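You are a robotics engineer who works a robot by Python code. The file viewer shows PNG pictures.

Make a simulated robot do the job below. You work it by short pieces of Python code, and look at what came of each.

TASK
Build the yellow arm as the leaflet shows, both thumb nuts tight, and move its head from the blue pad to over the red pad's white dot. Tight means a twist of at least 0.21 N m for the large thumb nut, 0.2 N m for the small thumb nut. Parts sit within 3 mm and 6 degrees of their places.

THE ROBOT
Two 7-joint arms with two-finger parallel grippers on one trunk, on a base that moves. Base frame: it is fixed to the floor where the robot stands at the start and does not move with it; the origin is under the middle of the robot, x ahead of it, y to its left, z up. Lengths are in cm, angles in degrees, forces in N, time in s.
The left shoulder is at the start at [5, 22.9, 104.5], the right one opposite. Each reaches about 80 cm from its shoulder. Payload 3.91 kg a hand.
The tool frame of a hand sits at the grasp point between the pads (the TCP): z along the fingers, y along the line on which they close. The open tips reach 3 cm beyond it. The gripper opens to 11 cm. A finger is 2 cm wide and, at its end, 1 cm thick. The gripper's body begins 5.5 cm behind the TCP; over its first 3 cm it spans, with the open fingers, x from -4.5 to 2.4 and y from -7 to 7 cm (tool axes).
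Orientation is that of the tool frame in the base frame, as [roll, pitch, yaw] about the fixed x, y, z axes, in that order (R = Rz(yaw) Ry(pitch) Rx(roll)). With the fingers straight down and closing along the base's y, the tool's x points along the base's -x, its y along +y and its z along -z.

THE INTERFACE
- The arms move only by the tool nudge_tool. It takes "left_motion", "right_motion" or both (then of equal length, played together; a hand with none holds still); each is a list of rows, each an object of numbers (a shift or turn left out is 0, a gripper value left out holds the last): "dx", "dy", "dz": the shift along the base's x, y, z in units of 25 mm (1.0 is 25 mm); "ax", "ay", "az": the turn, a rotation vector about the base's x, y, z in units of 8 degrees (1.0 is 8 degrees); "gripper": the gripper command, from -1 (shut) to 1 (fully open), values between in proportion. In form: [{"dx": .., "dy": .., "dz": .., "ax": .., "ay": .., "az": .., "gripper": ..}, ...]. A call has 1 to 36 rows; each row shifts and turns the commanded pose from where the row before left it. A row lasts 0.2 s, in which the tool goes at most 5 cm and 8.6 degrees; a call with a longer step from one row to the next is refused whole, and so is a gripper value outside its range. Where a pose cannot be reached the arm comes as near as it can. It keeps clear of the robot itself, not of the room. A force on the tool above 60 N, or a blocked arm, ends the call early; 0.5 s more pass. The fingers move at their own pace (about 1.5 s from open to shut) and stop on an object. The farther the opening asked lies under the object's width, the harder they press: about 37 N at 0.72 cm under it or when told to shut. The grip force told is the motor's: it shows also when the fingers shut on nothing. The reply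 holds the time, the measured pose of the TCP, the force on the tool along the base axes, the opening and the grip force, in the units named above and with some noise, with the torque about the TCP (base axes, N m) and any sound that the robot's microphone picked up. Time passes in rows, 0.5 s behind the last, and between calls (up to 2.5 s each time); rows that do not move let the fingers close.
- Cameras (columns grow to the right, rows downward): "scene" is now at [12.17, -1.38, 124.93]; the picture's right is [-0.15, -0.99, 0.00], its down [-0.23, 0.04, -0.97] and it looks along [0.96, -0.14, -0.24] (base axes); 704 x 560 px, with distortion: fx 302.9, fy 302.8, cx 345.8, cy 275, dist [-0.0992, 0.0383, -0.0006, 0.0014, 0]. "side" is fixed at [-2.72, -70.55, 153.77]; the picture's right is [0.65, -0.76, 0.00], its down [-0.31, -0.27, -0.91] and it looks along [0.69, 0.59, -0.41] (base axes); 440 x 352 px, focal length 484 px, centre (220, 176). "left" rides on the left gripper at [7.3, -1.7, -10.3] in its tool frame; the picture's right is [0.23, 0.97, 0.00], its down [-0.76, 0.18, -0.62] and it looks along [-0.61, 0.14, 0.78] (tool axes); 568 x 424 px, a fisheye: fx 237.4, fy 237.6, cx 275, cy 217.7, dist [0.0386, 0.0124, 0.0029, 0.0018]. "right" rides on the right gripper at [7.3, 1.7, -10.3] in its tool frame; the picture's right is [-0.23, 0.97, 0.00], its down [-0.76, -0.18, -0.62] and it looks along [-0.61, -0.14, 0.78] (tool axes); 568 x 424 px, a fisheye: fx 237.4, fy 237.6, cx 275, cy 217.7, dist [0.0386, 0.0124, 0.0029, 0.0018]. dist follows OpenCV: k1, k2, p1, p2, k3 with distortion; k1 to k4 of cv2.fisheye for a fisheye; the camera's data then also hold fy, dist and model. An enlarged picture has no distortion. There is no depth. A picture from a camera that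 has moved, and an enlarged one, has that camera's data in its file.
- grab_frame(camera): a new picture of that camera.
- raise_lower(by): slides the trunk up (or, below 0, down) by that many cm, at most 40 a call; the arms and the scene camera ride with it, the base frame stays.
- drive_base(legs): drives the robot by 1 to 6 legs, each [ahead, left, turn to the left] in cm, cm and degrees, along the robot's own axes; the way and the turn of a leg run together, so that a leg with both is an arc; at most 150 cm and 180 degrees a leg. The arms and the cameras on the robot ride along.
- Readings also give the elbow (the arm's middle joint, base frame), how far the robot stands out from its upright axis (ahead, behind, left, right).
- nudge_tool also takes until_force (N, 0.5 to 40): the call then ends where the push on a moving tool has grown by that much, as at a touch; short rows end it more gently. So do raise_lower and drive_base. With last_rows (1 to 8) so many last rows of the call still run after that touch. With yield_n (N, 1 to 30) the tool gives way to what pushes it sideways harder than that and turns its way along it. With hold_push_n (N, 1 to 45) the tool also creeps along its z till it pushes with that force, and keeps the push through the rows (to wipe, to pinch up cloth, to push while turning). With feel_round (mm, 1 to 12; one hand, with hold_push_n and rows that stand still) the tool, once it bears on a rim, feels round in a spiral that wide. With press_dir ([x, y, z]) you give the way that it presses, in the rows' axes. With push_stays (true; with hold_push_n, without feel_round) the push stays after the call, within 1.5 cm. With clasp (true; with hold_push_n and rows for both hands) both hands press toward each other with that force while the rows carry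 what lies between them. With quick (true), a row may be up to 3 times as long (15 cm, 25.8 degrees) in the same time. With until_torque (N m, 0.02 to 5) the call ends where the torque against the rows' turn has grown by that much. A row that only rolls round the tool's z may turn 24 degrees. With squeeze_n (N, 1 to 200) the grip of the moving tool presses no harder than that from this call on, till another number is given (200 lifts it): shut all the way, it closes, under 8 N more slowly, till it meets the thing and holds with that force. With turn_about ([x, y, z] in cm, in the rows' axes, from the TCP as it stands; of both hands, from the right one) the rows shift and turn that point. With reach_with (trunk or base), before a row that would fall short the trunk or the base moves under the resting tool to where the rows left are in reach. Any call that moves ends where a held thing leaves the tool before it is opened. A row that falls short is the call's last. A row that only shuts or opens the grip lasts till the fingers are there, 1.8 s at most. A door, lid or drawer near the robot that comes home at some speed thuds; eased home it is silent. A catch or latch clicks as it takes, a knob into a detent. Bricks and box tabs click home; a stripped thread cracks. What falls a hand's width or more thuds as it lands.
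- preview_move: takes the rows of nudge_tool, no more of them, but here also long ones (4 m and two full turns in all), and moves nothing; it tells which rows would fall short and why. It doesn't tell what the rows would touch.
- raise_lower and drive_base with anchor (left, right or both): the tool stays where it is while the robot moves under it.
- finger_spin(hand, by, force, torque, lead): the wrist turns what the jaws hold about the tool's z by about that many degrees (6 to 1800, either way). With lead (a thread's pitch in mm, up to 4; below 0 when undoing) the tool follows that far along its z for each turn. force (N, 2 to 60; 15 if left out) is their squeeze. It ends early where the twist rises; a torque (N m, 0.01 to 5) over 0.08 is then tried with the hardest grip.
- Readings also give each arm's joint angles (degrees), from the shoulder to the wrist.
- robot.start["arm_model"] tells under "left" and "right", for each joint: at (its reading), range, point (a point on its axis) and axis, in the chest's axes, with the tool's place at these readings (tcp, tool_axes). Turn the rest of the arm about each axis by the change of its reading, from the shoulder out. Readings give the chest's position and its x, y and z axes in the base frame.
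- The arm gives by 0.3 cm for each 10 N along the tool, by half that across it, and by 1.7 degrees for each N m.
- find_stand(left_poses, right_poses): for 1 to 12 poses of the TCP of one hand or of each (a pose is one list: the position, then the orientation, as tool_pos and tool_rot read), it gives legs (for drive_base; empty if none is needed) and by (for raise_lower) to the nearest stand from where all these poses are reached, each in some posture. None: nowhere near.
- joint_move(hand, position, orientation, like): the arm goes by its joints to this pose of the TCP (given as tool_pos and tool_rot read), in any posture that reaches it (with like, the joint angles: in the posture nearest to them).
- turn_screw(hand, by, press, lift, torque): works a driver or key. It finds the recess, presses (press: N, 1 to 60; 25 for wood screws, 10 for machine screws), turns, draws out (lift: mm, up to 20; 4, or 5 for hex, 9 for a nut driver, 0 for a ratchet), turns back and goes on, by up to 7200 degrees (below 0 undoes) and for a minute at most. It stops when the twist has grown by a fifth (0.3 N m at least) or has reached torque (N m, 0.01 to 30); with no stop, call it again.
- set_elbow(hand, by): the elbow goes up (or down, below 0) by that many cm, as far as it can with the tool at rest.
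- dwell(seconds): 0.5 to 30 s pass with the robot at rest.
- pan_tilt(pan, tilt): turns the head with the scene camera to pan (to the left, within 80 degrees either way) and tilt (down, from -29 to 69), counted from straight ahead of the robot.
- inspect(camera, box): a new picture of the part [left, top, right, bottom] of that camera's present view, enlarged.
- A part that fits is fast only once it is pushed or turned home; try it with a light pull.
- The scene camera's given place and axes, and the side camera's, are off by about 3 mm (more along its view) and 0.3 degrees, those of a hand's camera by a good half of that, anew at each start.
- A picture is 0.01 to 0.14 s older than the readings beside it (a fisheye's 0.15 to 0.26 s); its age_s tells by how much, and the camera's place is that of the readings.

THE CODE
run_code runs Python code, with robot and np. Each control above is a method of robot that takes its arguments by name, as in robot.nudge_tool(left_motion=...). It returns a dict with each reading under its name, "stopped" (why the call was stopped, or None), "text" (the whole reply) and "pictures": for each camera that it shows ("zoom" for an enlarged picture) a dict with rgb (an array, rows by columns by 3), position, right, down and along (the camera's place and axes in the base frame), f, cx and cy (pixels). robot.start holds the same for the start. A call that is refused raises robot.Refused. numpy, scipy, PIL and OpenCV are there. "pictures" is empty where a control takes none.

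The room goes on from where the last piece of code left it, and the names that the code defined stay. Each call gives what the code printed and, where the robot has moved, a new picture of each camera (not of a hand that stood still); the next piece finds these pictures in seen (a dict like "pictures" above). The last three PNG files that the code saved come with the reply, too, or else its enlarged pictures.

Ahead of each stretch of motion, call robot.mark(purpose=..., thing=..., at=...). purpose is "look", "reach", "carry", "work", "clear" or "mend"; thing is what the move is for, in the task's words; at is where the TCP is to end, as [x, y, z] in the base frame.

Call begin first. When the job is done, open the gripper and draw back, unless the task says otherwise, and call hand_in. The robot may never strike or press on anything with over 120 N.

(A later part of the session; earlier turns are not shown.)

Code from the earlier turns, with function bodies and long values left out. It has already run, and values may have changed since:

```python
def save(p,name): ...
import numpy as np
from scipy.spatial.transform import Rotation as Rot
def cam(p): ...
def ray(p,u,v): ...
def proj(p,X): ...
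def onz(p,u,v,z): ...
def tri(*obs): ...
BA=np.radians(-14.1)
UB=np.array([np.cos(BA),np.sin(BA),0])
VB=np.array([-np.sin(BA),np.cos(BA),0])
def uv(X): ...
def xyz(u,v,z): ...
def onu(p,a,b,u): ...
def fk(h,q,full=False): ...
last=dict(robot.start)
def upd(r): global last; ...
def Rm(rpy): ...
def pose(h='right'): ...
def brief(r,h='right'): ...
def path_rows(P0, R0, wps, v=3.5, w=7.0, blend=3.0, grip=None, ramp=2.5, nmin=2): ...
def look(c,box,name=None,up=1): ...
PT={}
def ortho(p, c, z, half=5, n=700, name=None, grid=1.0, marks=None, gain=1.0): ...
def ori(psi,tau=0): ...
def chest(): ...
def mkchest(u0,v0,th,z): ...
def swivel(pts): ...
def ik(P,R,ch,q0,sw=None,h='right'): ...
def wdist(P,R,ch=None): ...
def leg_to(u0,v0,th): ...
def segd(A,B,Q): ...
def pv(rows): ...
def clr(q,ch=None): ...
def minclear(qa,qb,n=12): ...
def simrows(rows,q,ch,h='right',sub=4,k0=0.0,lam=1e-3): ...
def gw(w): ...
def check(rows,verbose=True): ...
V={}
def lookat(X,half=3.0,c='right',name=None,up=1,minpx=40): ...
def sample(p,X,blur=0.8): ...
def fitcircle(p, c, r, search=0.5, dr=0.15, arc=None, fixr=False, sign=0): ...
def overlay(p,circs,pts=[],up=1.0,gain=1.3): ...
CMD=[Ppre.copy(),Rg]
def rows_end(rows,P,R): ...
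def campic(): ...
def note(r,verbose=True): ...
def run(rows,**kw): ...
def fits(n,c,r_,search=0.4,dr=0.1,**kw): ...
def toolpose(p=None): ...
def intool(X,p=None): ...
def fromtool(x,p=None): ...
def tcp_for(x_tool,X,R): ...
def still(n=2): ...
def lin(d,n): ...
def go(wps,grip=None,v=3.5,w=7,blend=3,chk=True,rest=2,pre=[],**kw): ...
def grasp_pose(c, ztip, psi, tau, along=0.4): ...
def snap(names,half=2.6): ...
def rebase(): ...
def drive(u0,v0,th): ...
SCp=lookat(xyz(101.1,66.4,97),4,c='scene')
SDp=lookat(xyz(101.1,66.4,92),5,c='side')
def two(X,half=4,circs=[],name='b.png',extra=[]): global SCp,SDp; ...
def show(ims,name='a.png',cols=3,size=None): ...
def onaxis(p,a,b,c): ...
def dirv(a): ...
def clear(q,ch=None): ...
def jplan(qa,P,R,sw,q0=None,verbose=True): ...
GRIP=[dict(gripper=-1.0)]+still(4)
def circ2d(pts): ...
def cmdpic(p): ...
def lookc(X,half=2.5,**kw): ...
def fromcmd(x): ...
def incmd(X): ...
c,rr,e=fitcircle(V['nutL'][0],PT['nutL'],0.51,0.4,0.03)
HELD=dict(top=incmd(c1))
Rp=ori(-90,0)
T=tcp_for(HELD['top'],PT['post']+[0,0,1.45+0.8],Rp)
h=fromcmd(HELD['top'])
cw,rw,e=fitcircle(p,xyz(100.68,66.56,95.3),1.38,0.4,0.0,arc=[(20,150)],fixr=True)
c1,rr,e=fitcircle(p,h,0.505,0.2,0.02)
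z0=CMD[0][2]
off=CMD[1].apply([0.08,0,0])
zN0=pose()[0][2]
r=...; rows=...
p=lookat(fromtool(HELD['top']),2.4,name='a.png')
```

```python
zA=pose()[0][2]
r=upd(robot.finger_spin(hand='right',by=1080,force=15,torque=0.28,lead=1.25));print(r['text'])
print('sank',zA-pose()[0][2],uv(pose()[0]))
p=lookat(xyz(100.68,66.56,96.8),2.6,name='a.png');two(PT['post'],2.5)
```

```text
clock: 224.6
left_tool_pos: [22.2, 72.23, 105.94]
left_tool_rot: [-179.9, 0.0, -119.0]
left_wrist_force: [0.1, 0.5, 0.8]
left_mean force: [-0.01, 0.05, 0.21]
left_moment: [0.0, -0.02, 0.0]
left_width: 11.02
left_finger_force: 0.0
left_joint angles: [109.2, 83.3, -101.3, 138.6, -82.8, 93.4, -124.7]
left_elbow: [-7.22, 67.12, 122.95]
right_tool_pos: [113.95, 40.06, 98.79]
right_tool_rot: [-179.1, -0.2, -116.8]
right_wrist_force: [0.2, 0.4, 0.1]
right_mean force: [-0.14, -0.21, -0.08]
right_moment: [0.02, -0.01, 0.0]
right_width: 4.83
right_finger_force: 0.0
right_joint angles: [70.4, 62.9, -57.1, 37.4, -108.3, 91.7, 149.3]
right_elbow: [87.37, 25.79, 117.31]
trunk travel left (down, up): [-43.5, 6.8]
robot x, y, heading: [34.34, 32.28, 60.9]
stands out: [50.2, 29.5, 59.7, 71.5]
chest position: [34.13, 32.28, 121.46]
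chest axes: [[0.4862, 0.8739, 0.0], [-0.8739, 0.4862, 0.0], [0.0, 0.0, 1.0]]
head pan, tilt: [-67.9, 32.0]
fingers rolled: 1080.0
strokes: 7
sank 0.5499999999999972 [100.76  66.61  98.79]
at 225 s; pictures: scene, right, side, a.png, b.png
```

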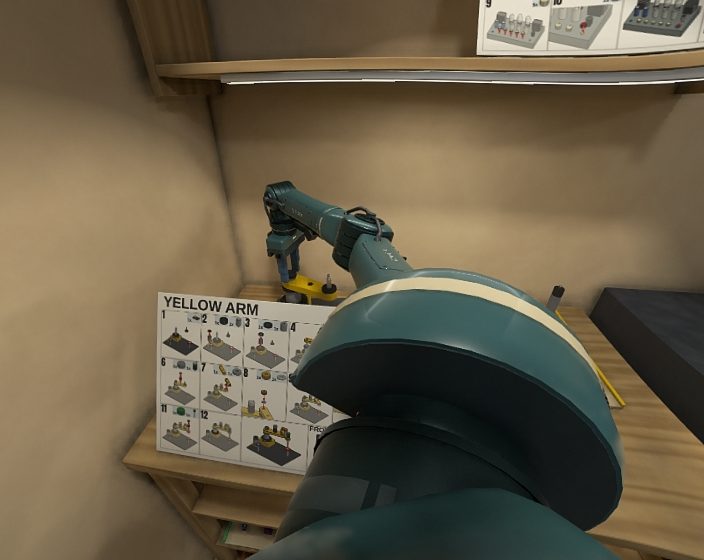

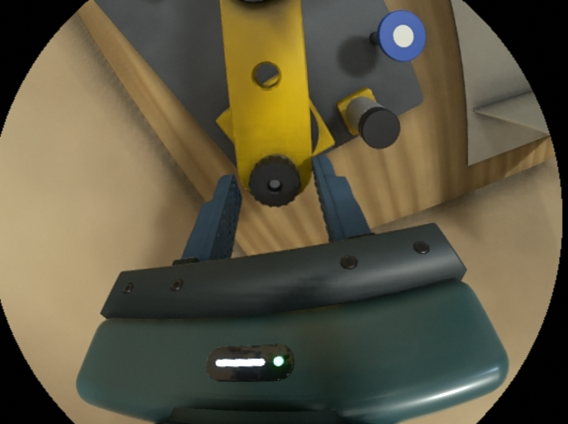

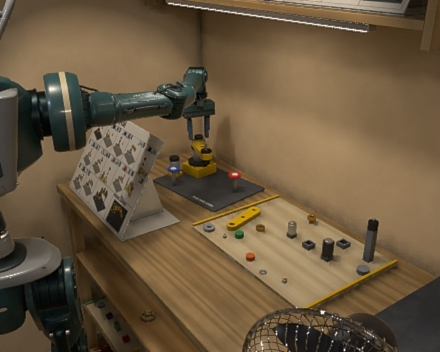

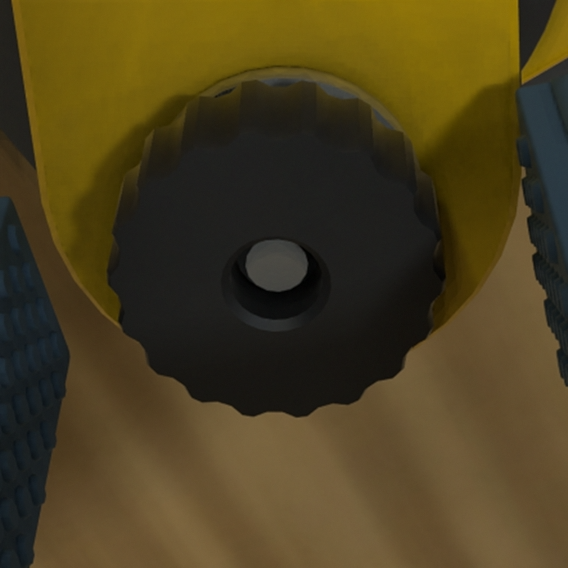

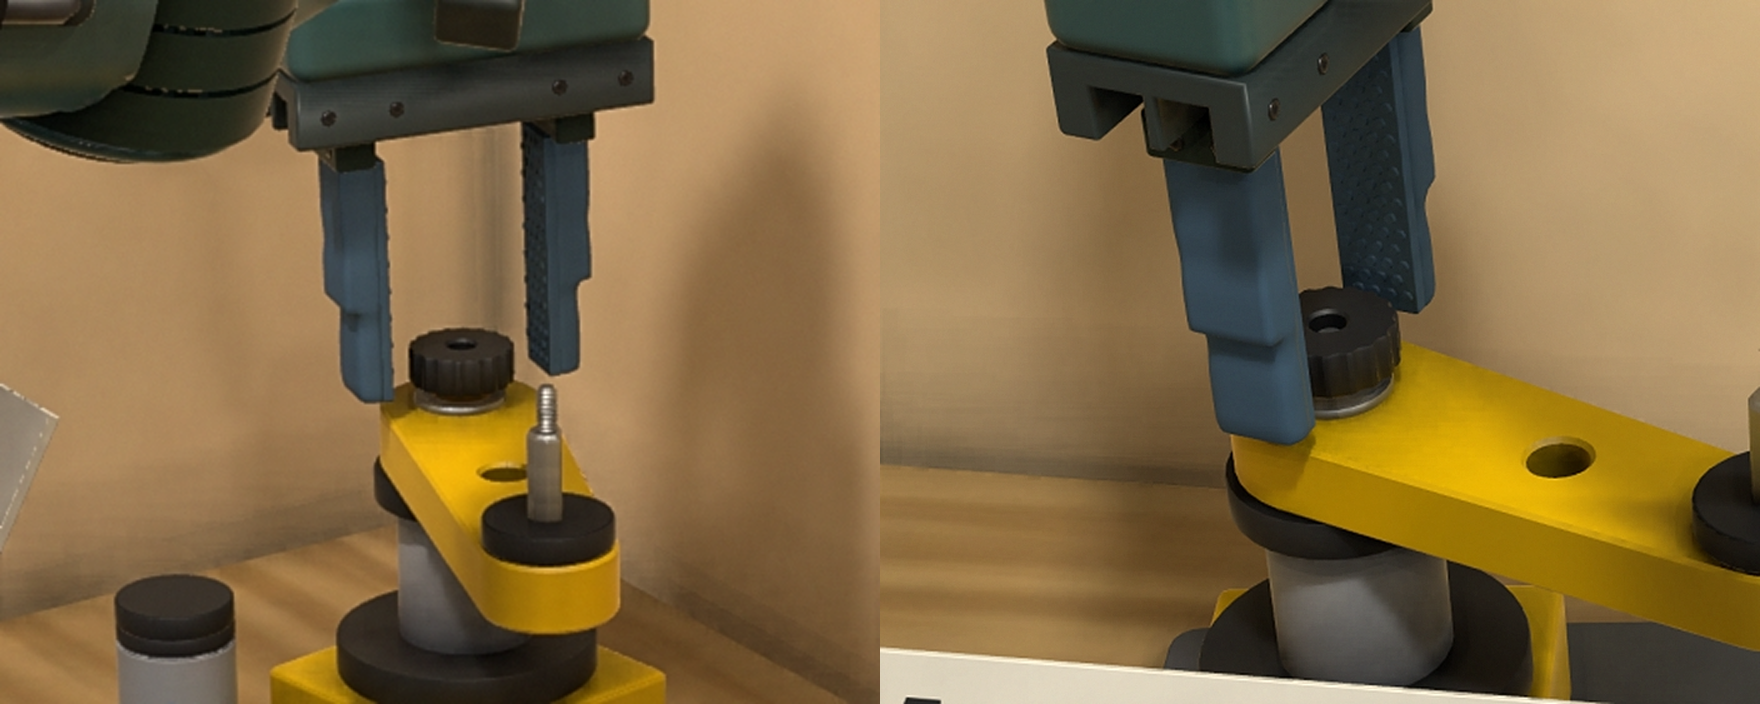

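```python
P,R=pose();CMD[0]=(P+toolpose()[0])/2;CMD[1]=R
p=lookat(xyz(100.68,66.56,97.05),2.0);c1,rr,e=fitcircle(p,xyz(100.68,66.56,97.05),0.505,0.4,0.02);x=intool(c1);print(uv(c1),rr,x)
Rn=ori(-282.7,0);T=fromcmd(x);T[2]=CMD[0][2]+0.05
r=go([(T,Rn)],chk=False,rest=0)
zA=pose()[0][2]
r=upd(robot.finger_spin(hand='right',by=1440,force=15,torque=0.28,lead=1.25));print('\n'.join(l for l in r['text'].split('\n') if not l.startswith('left')))
print('sank',zA-pose()[0][2],uv(pose()[0]))
p=lookat(xyz(100.68,66.56,96.8),2.6,name='a.png');two(PT['post'],2.5)
```

```text
[100.67  66.34  97.05] 0.49256209011457713 [ 0.17 -0.    1.78]
t 225.3 uv [100.85  66.37  98.87] meas-cmd [ 0.14 -0.02  0.01] rot err [0.31 0.03 0.2 ] cam-cmd(tool) [  7.25   1.62 -10.24] F [-0.22  0.46 -0.1 ] M [ 0.   -0.04  0.  ] w 4.83 gf 0.0
   q [70.5, 63.0, -56.7, 36.7, -107.6, 91.9, 148.4] elbow [ 78.63  46.2  117.21] chest z 121.46 stopped: None
clock: 258.3
right_tool_pos: [114.03, 40.09, 98.89]
right_tool_rot: [-179.6, 0.1, 18.4]
right_wrist_force: [0.2, -0.2, 0.1]
right_mean force: [-0.11, 0.08, 0.26]
right_moment: [-0.04, 0.02, -0.01]
right_width: 4.84
right_finger_force: 0.1
right_joint angles: [72.9, 62.8, -61.7, 35.3, -104.6, 91.1, 13.0]
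right_elbow: [87.36, 25.47, 117.83]
trunk travel left (down, up): [-43.5, 6.8]
robot x, y, heading: [34.34, 32.28, 60.9]
stands out: [52.0, 29.5, 59.7, 74.9]
chest position: [34.13, 32.28, 121.46]
chest axes: [[0.4862, 0.8739, 0.0], [-0.8739, 0.4862, 0.0], [0.0, 0.0, 1.0]]
head pan, tilt: [-67.9, 32.0]
fingers rolled: 183.0
strokes: 4
stopped: the twist at the wrist rose to the torque asked for
sank -0.01999999999999602 [100.83  66.66  98.89]
at 258 s; pictures: scene, right, side, a.png, b.png
```

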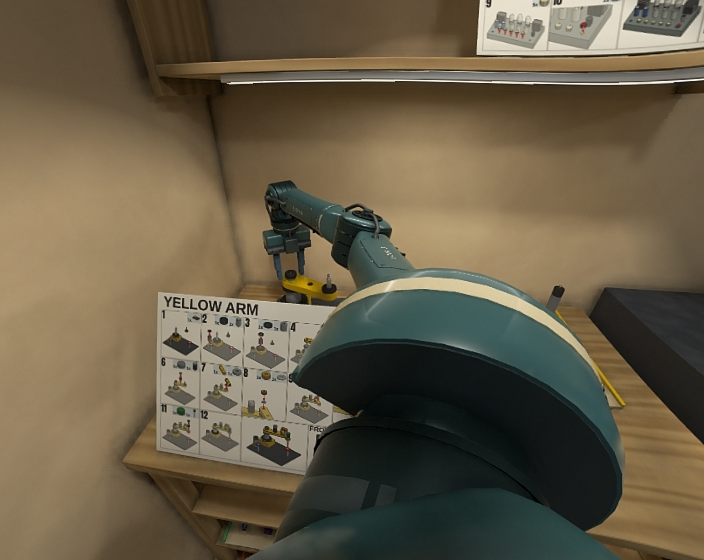

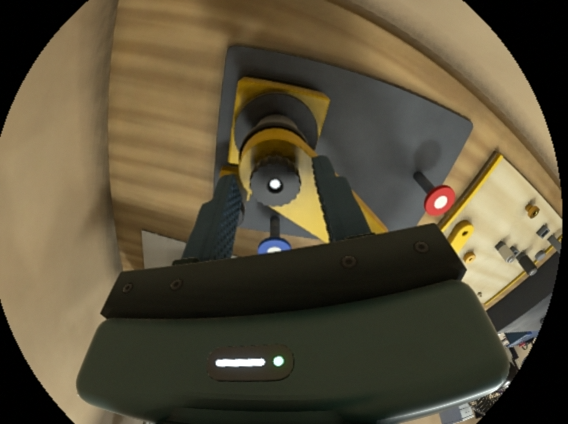

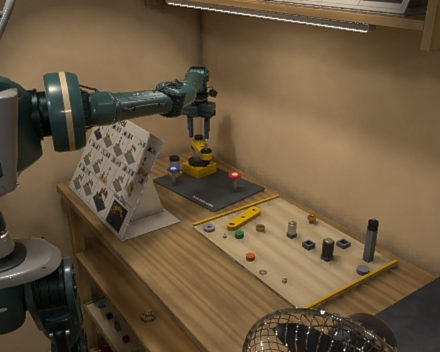

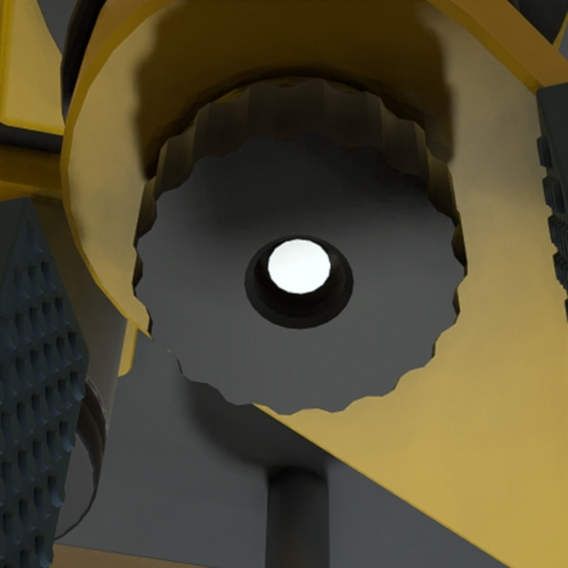

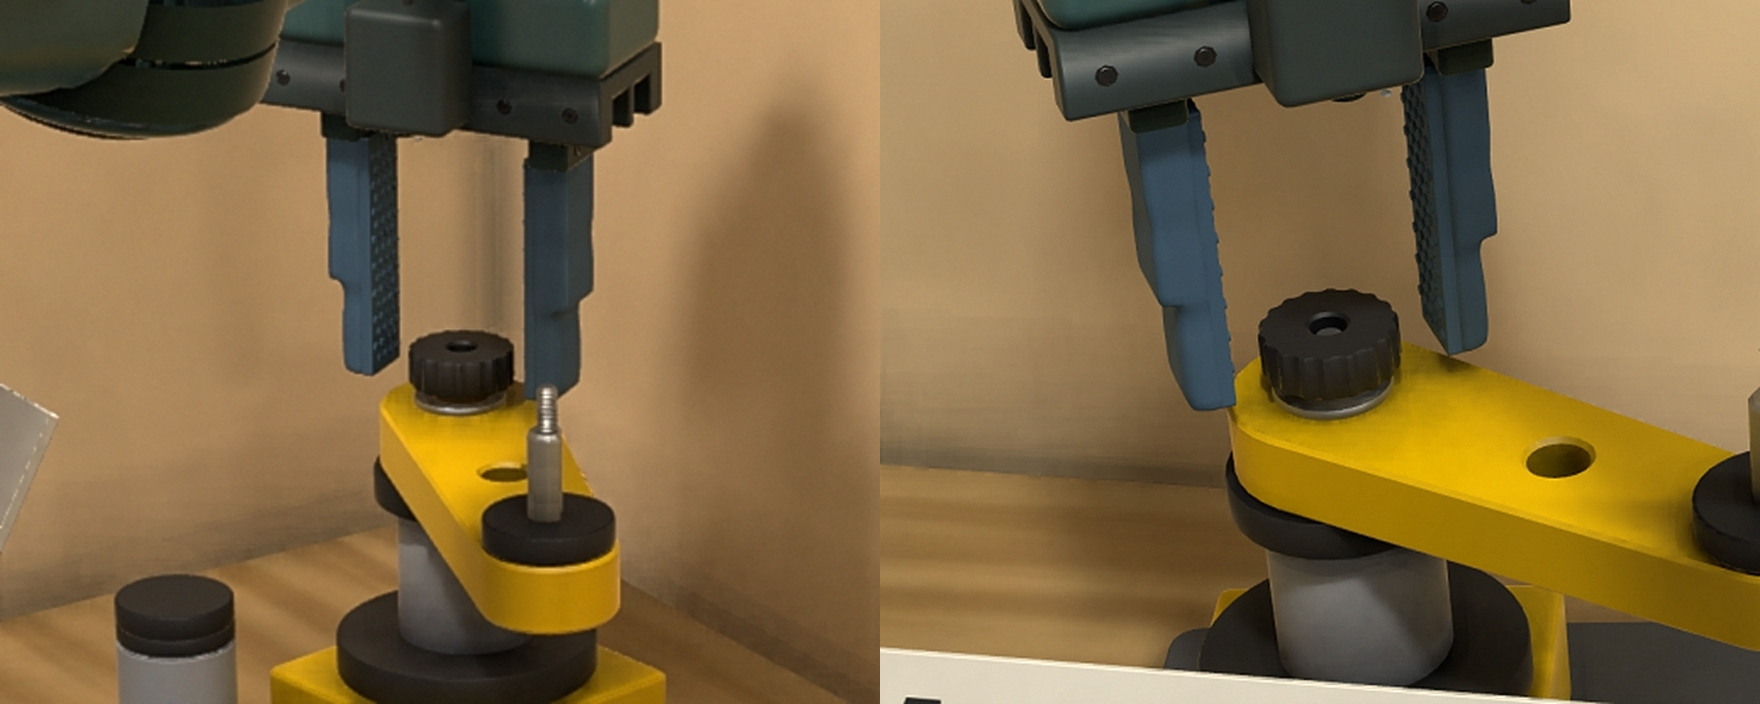

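```python
P,R=pose();CMD[0]=(P+toolpose()[0])/2;CMD[1]=R
def psi_of(R): x=-R.as_matrix()[:,0];return np.degrees(np.arctan2(x@VB,x@UB))
print(psi_of(R))
robot.mark(purpose='clear',thing='large thumb nut',at=list(xyz(96,52,106)))
r=go([(CMD[0]+[0,0,5.5],None),(xyz(96,52,106),ori(-55,8))],blend=3,rest=0,chk=2,w=8,grip=gw(4.9))
PT['motorK']=xyz(97.45,1.05,88.9)
G,Rg=grasp_pose(PT['motorK'],86.2,-35,15,1.1)
robot.mark(purpose='reach',thing='black motor',at=list(G))
def drive(u0,v0,th):
    c0,C0=chest();r=upd(robot.drive_base(legs=[leg_to(u0,v0,th)]));c1,C1=chest()
    CMD[1]=Rot.from_euler('z',np.arctan2(C1[1,0],C1[0,0])-np.arctan2(C0[1,0],C0[0,0]))*CMD[1];CMD[0]=(pose()[0]+toolpose()[0])/2;note(r)
    print('base',uv(c1),np.degrees(np.arctan2(C1[1,0],C1[0,0])-BA),'left hand',uv(r['left_tool_pos']));return r
r=drive(25.2,27.1,70)
r=go([(G+xyz(-0.5,3,10),Rg),(G+[0,0,5],Rg)],blend=4)
V['motorK']=[lookc(PT['motorK'],2.2)];V['capG']=[lookc(xyz(100.35,-8.4,84),2.2)];V['probe']=[lookc(xyz(106,-5.7,94.5),2.5)]
show(fits('motorK',PT['motorK'],1.03,0.5,0.08)+fits('capG',xyz(100.35,-8.4,84),1.47,0.5,0.06)+[V['probe'][0]['rgb']])
```

```text
-147.5
rows 16 clear {'leaf': 3.4, 'wall': 3.7, 'left': 12.1, 'shelf': 9.7} maxerr 0.0 q end [ 69.  97. -66.  82. -95.  97. -65.]
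preview: every row is in reach
t 262.0 uv [ 95.96  51.98 105.92] meas-cmd [-0.04 -0.02 -0.08] rot err [-0.01  0.36 -0.04] cam-cmd(tool) [  7.24   1.6  -10.31] F [ 0.58 -1.09 -0.3 ] M [-0.    0.01 -0.02] w 4.84 gf 0.0
   q [70.5, 96.8, -65.4, 82.1, -95.6, 99.0, -65.1] elbow [ 78.16  28.89 121.87] chest z 120.44 stopped: None
t 263.7 uv [ 96.69  33.5  105.95] meas-cmd [-0.    0.01 -0.03] rot err [0.12 0.19 0.08] cam-cmd(tool) [  7.25   1.67 -10.32] F [ 0.17 -0.27  0.4 ] M [-0.02  0.03  0.01] w 4.84 gf 0.0
   q [70.5, 96.8, -65.4, 82.0, -95.7, 99.0, -65.1] elbow [ 77.02  12.31 121.84] chest z 120.54 stopped: None
base [ 25.07  27.41 120.54] 70.01582560039576 left hand [  7.    65.02 106.08]
rows 15 clear {'leaf': 17.2, 'wall': 11.3, 'left': 40.6, 'shelf': 9.6} maxerr 0.0 q end [  80.  130. -106.   79.  -92.   59. -123.]
preview: every row is in reach
t 266.7 uv [96.99  1.39 93.98] meas-cmd [-0.05  0.06 -0.12] rot err [-0.18  0.25 -0.28] cam-cmd(tool) [  7.12   1.79 -10.26] F [ 0.17 -0.68  0.  ] M [0.04 0.   0.02] w 4.84 gf 0.1
   q [80.3, 129.8, -106.4, 78.8, -92.2, 59.5, -122.8] elbow [ 65.88  -1.37 123.07] chest z 120.78 stopped: None
  motorK [97.2   1.11 88.9 ] 1.061 0.007
  capG [99.88 -8.89 84.  ] 1.508 0.013
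at 267 s; pictures: scene, right, left, side, a.png
```

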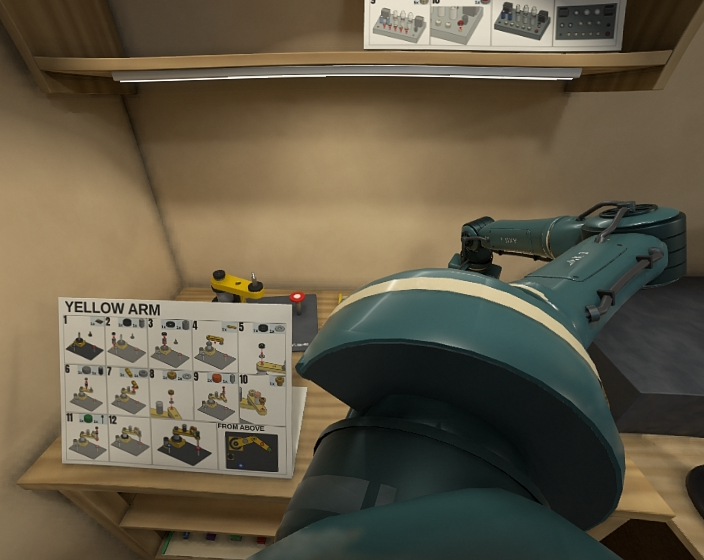

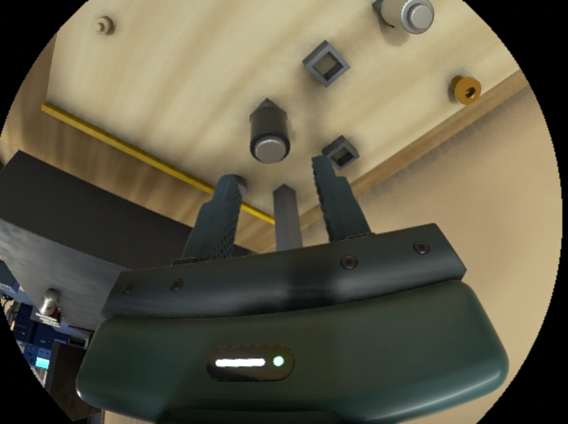

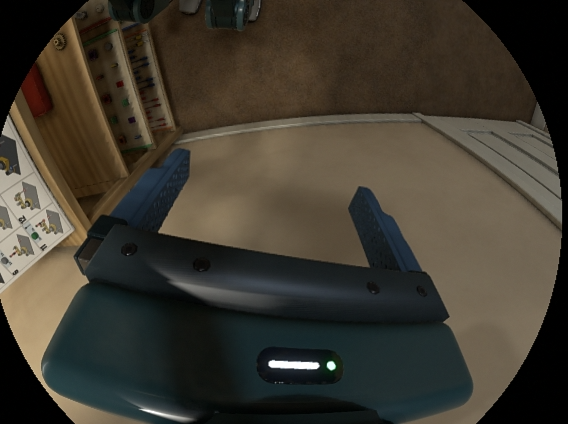

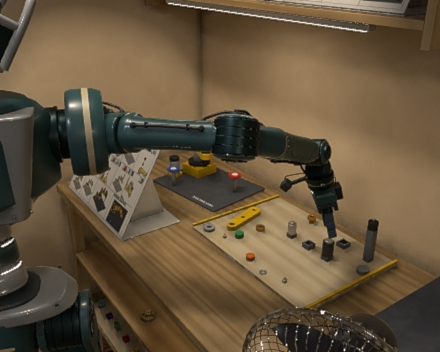

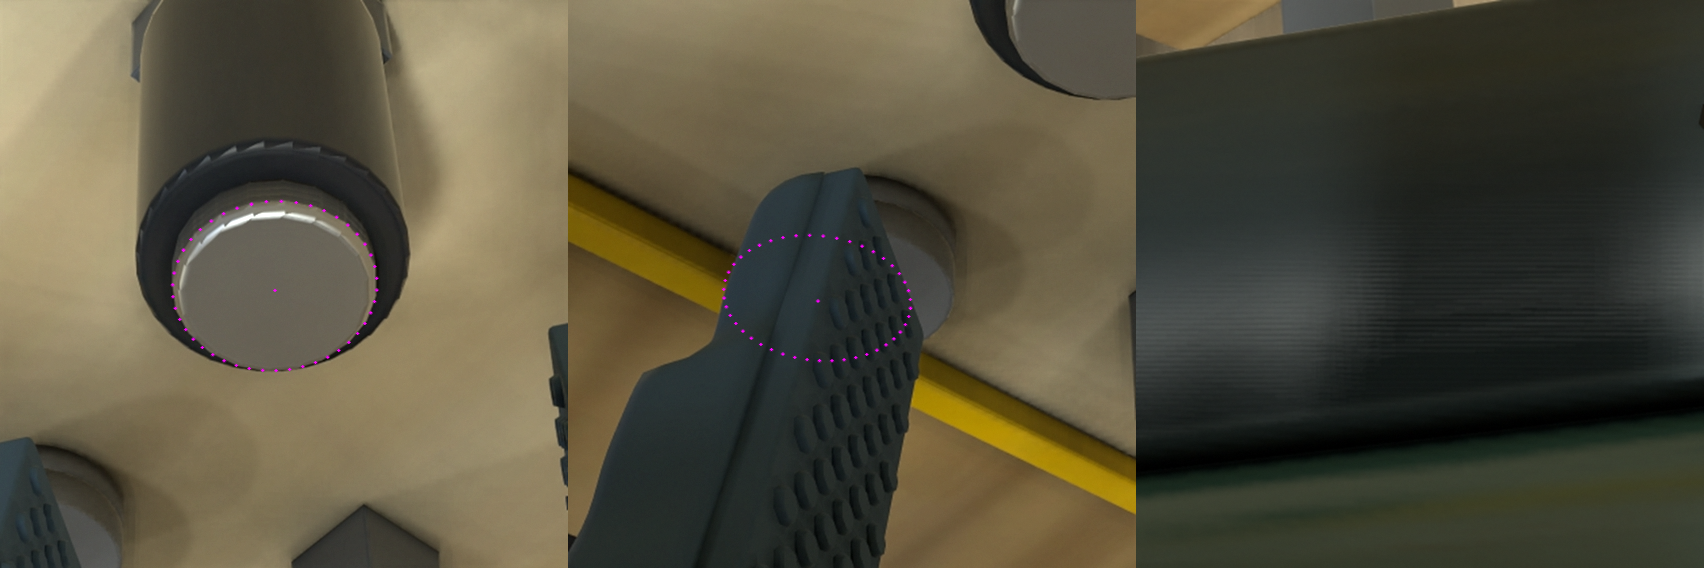

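```python
PT['motorK']=xyz(97.28,1.05,88.9)
G,Rg=grasp_pose(PT['motorK'],86.2,-35,15,1.1)
r=go([(G,Rg)],v=2.0,chk=False)
V['motorK'].append(lookc(PT['motorK'],2.2))
ims=fits('motorK',PT['motorK']-[0,0,0.55],1.47,0.3,0.05)
show(ims)
```

```text
t 268.4 uv [96.94  1.3  89.07] meas-cmd [ 0.07 -0.04 -0.03] rot err [-0.24  0.17 -0.28] cam-cmd(tool) [  7.06   1.67 -10.38] F [0.39 0.1  0.  ] M [ 0.01  0.01 -0.01] w 4.84 gf 0.0
   q [83.6, 127.2, -115.0, 76.2, -92.5, 53.5, -121.8] elbow [ 66.7  -0.9 121.2] chest z 120.06 stopped: None
  motorK [97.26  1.06 88.35] 1.455 0.007
  motorK [97.18  1.06 88.35] 1.451 0.006
  tri [97.3   0.97 88.22] [0.03, 0.03]
at 268 s; pictures: scene, right, side, a.png
```

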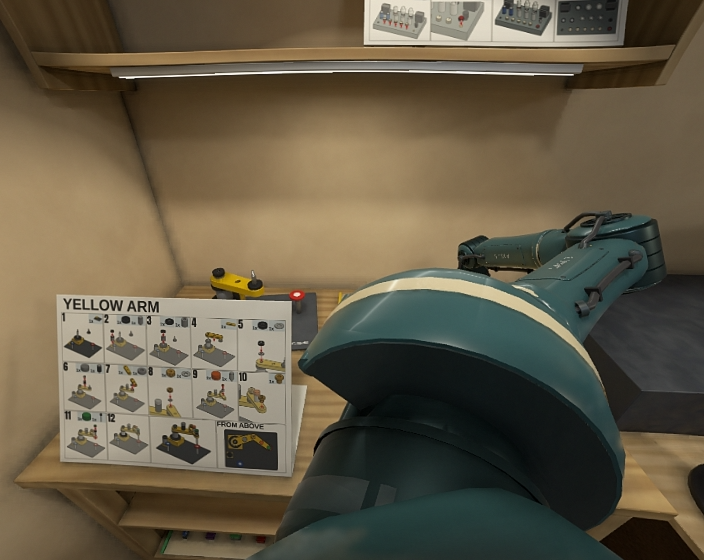

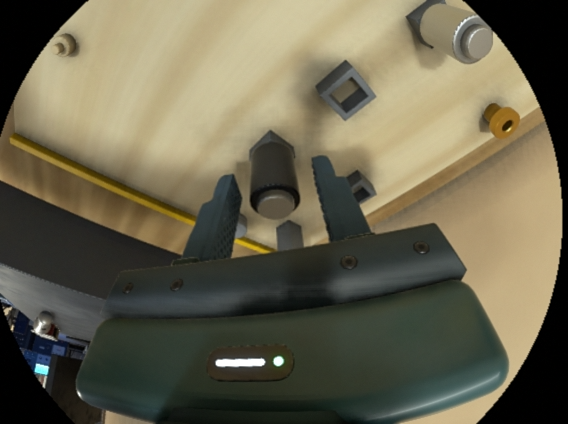

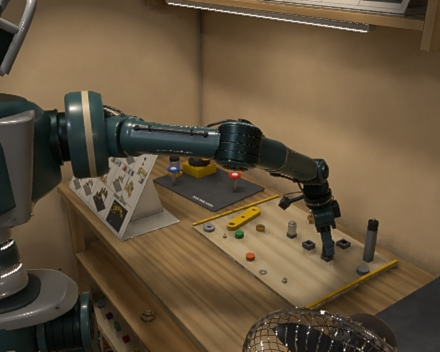

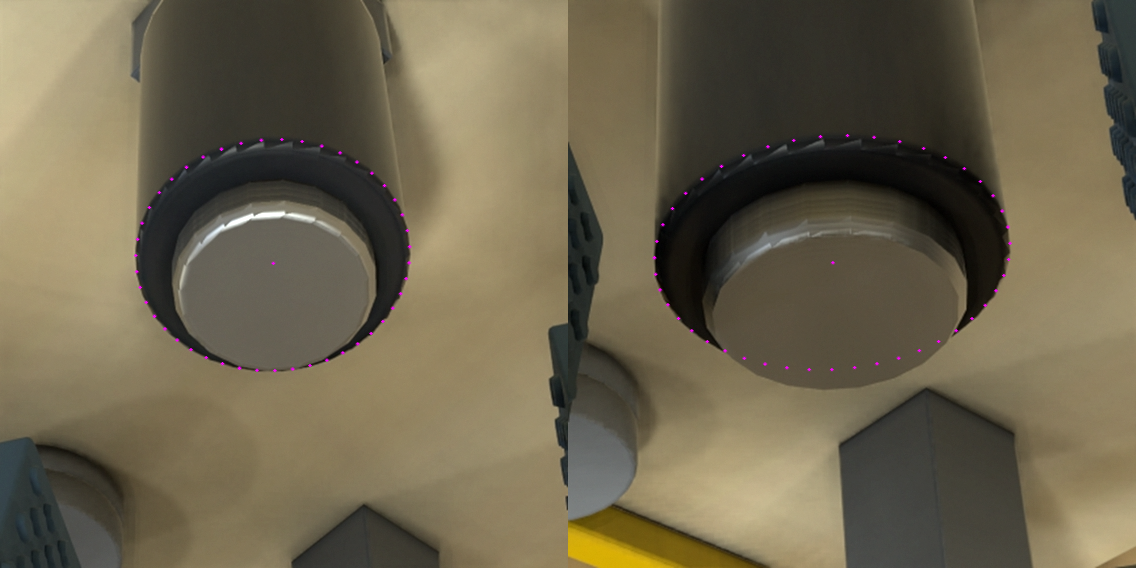

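```python
r=run(lin(dirv(55)*-0.04,1)+GRIP)
p=lookc(xyz(97.25,1.0,88.28),2.2);c1,rr,e=fitcircle(p,xyz(97.25,1.0,88.28),1.465,0.25,0.04);print(uv(c1),rr,incmd(c1))
HELD=dict(rim=incmd(c1),r=rr);assert last['right_width']>2.5
Rp=ori(25,15);PT['l1Mset']=xyz(98.43,60.84,95.1)
T=tcp_for(HELD['rim'],PT['l1Mset']+[0,0,4.2+3.2],Rp)
robot.mark(purpose='carry',thing='black motor',at=list(T-[0,0,3.2]))
r=go([(CMD[0]+[0,0,8],None),(xyz(98,40,106),ori(5,15)),(T+[0,0,4],Rp),(T,Rp)],blend=3,chk=3)
h=fromcmd(HELD['rim']);p=lookc(h,2.2);c1,rr,e=fitcircle(p,h,HELD['r'],0.2,0.04);print('held',uv(c1),rr)
pm=lookc(PT['l1Mset'],2.2);cm,rm,e=fitcircle(pm,PT['l1Mset'],0.83,0.5,0.03,arc=[(110,300)]);print('hole',uv(cm),rm)
show([overlay(p,[(c1,rr)],gain=1.8),overlay(pm,[(cm,rm)],gain=1.3)]);two(PT['l1Mset']+[0,0,3],4)
```

```text
t 270.1 uv [96.81  1.37 89.12] meas-cmd [-0.04  0.07  0.02] rot err [-0.32  0.22  0.1 ] cam-cmd(tool) [  7.25   1.6  -10.37] F [0.61 0.05 0.5 ] M [ 0.03 -0.03  0.02] w 2.83 gf 37.6
   q [83.6, 127.4, -115.1, 76.5, -92.6, 53.2, -122.1] elbow [ 66.56  -0.8  121.32] chest z 120.07 stopped: None
[97.24  1.07 88.28] 1.4519570642574275 [-0.22  0.03  0.91]
rows 26 clear {'leaf': 5.5, 'wall': 13.2, 'left': 18.5, 'shelf': 9.0} maxerr 0.0 q end [  79.   56.  -64.   51. -115.   87. -143.]
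preview: every row is in reach
t 276.2 uv [ 98.17  60.53 103.48] meas-cmd [ 0.13 -0.09  0.16] rot err [ 0.26  0.12 -0.22] cam-cmd(tool) [  7.17   1.65 -10.42] F [-0.19 -0.05 -1.2 ] M [0.02 0.04 0.  ] w 2.83 gf 36.4
   q [78.6, 56.3, -64.3, 50.7, -114.1, 86.2, -143.2] elbow [ 78.08  33.18 117.98] chest z 120.8 stopped: None
held [ 98.51  60.87 102.5 ] 1.4083027961376033
hole [98.4  60.73 95.1 ] 0.7883717549921261
at 276 s; pictures: scene, right, side, a.png, b.png
```

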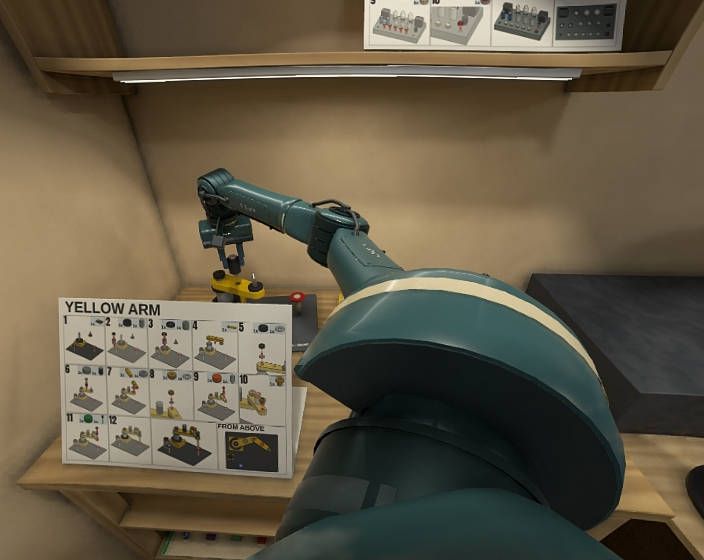

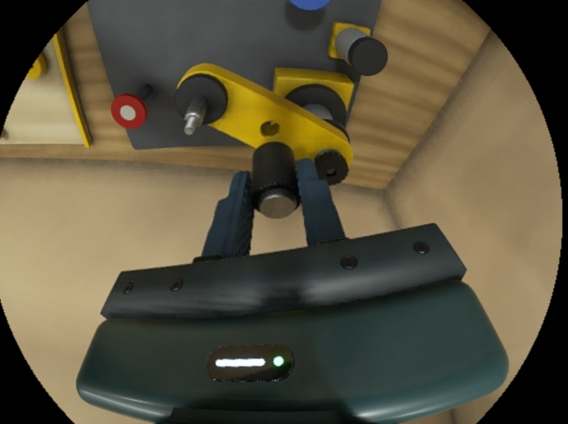

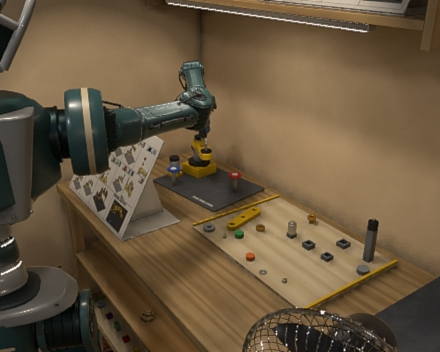

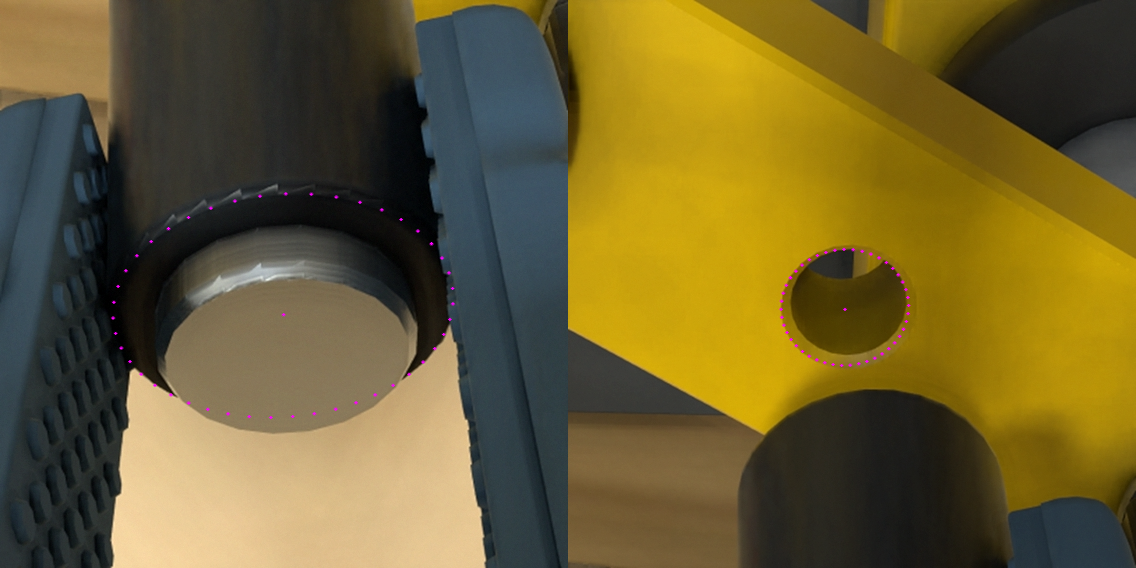

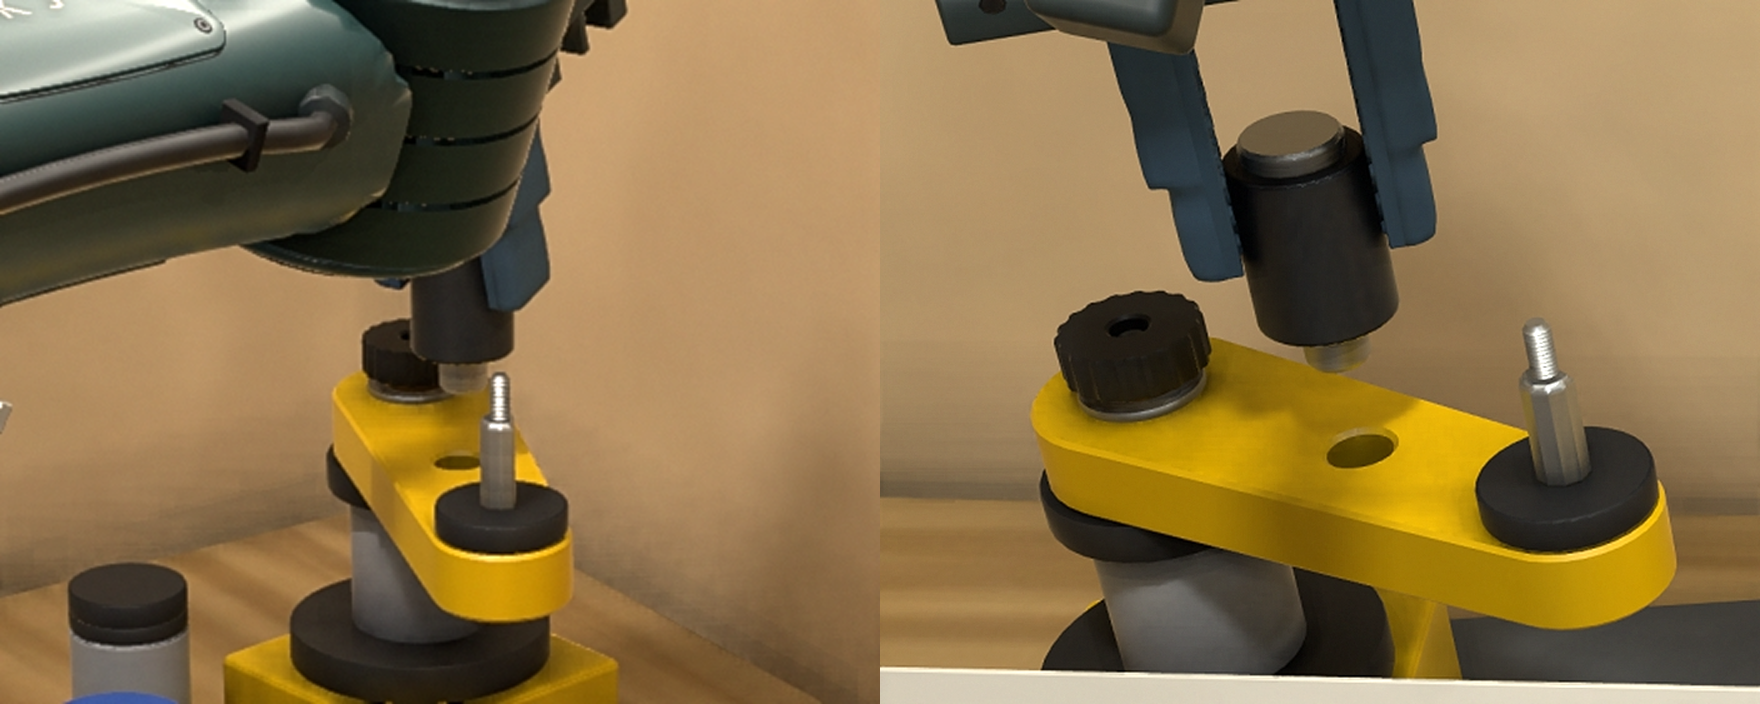

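```python
pb=lookc(h-[0,0,3.0],3.2)
cb,rb,e=fitcircle(pb,h-[0,0,4.2],1.45,0.5,0.08,arc=[(125,285)]);print('bottom',uv(cb),rb,e)
o=pb['position'];print('scaled',uv(o+(cb-o)*1.45/rb))
cm,rm,e=fitcircle(pm,xyz(98.37,60.77,95.0),0.72,0.2,0.03,sign=1);print('hole inner',uv(cm),rm)
cm2,rm2,e=fitcircle(pm,xyz(98.37,60.77,95.1),0.83,0.08,0.0,fixr=True);print('hole outer',uv(cm2),rm2)
show([overlay(pb,[(cb,rb),(h,1.45),(h-[0,0,4.2],1.45)],gain=1.8,up=1.5),overlay(pm,[(cm,rm),(cm2,rm2)],gain=1.3,up=1.5)])
circs=[(h,1.45),(h-[0,0,4.2],1.45),(h-[0,0,5.35],0.68),(xyz(98.37,60.77,95.1),0.83)]
show([overlay(SDp,circs,up=2,gain=1.4),overlay(SCp,circs,gain=1.4)],name='b.png')
```

```text
bottom [98.76 60.95 98.3 ] 1.4755453059931707 0.002448365300453296
scaled [98.58 60.9  98.53]
hole inner [98.37 60.77 95.  ] 0.714447983774634
hole outer [98.4  60.78 95.1 ] 0.83
at 276 s; pictures: a.png, b.png
```

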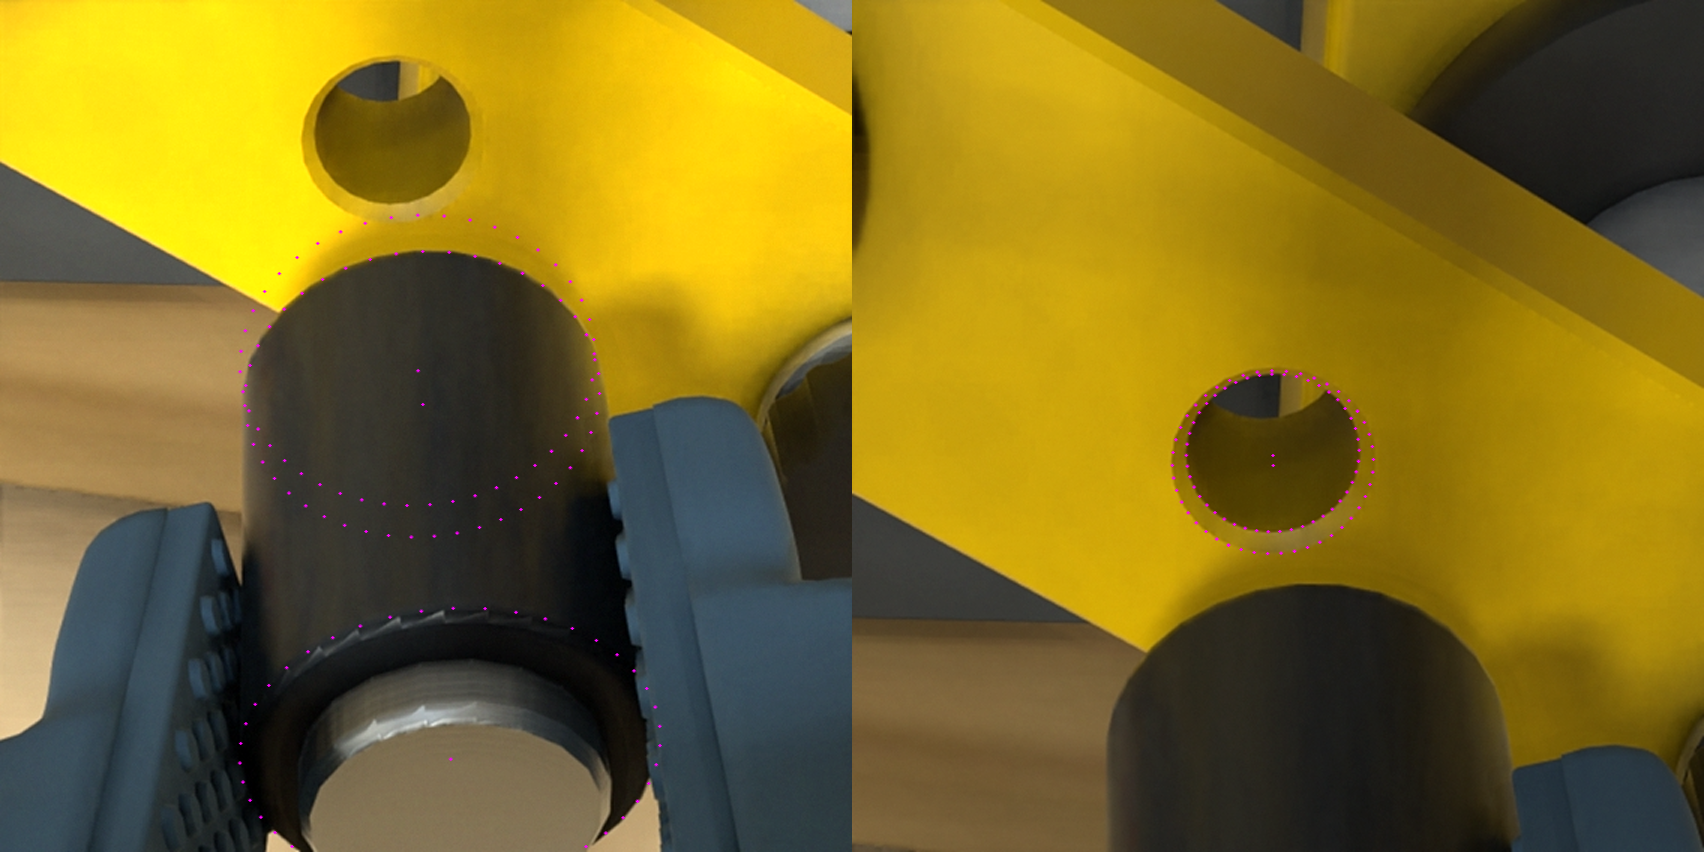

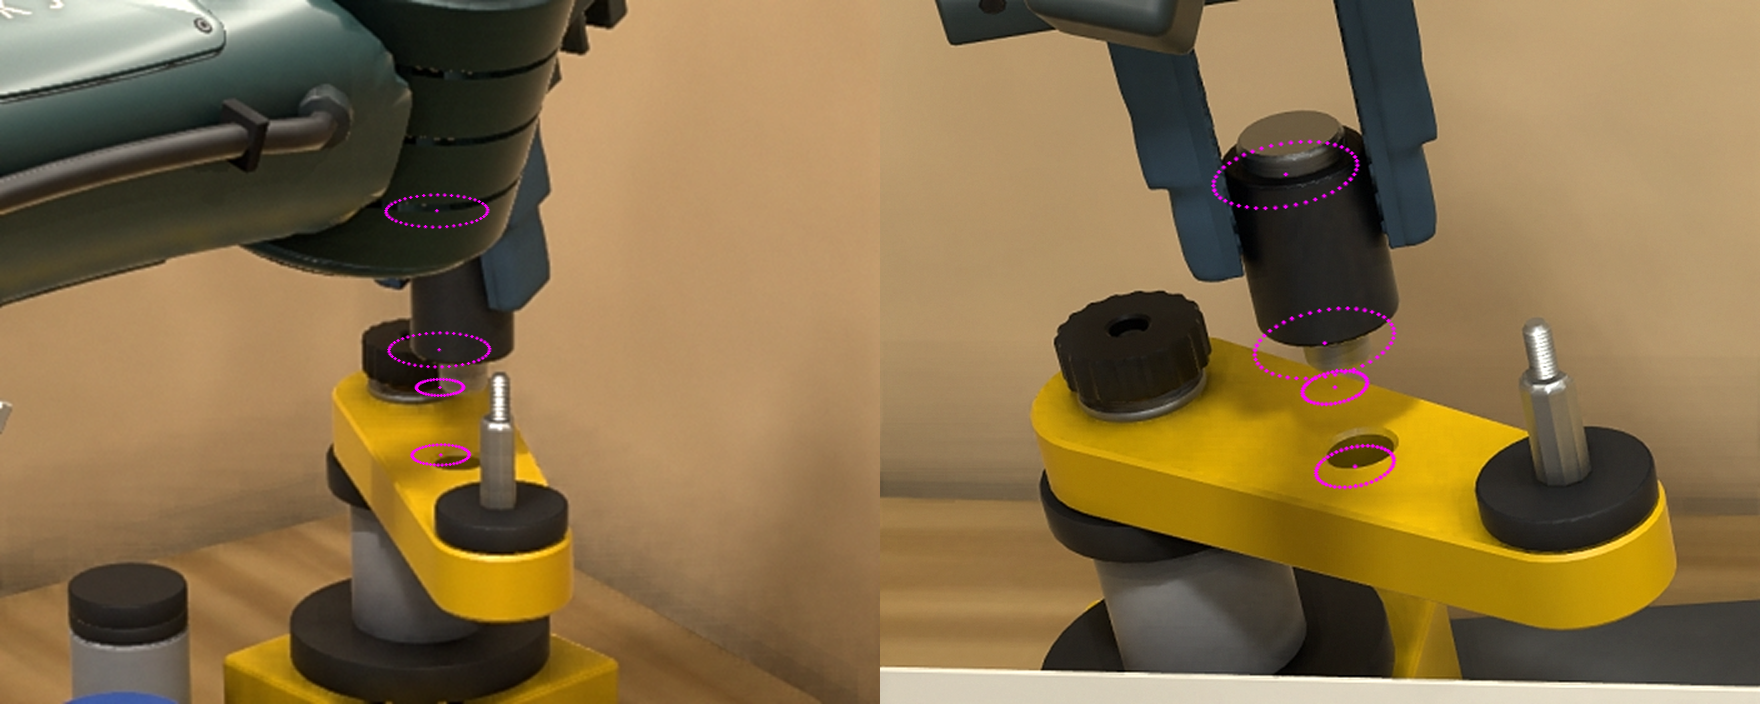

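```python
tip=xyz(98.72,60.95,97.35);HELD['tip']=incmd(tip)
Rp=ori(25,13.8)
T=tcp_for(HELD['tip'],xyz(98.37,60.77,95.5),Rp)
r=go([(T,Rp)],v=1.0,chk=False)
two(PT['l1Mset']+[0,0,2],3)
```

```text
t 277.4 uv [ 97.95  60.43 101.45] meas-cmd [ 0.15 -0.06 -0.03] rot err [-0.13  0.27 -0.1 ] cam-cmd(tool) [  7.12   1.55 -10.27] F [-0.12 -0.34 -0.8 ] M [0.01 0.   0.  ] w 2.83 gf 36.9
   q [76.7, 55.8, -64.5, 49.9, -113.3, 85.3, -143.3] elbow [ 77.64  33.29 117.42] chest z 120.8 stopped: None
at 277 s; pictures: scene, right, side, b.png
```

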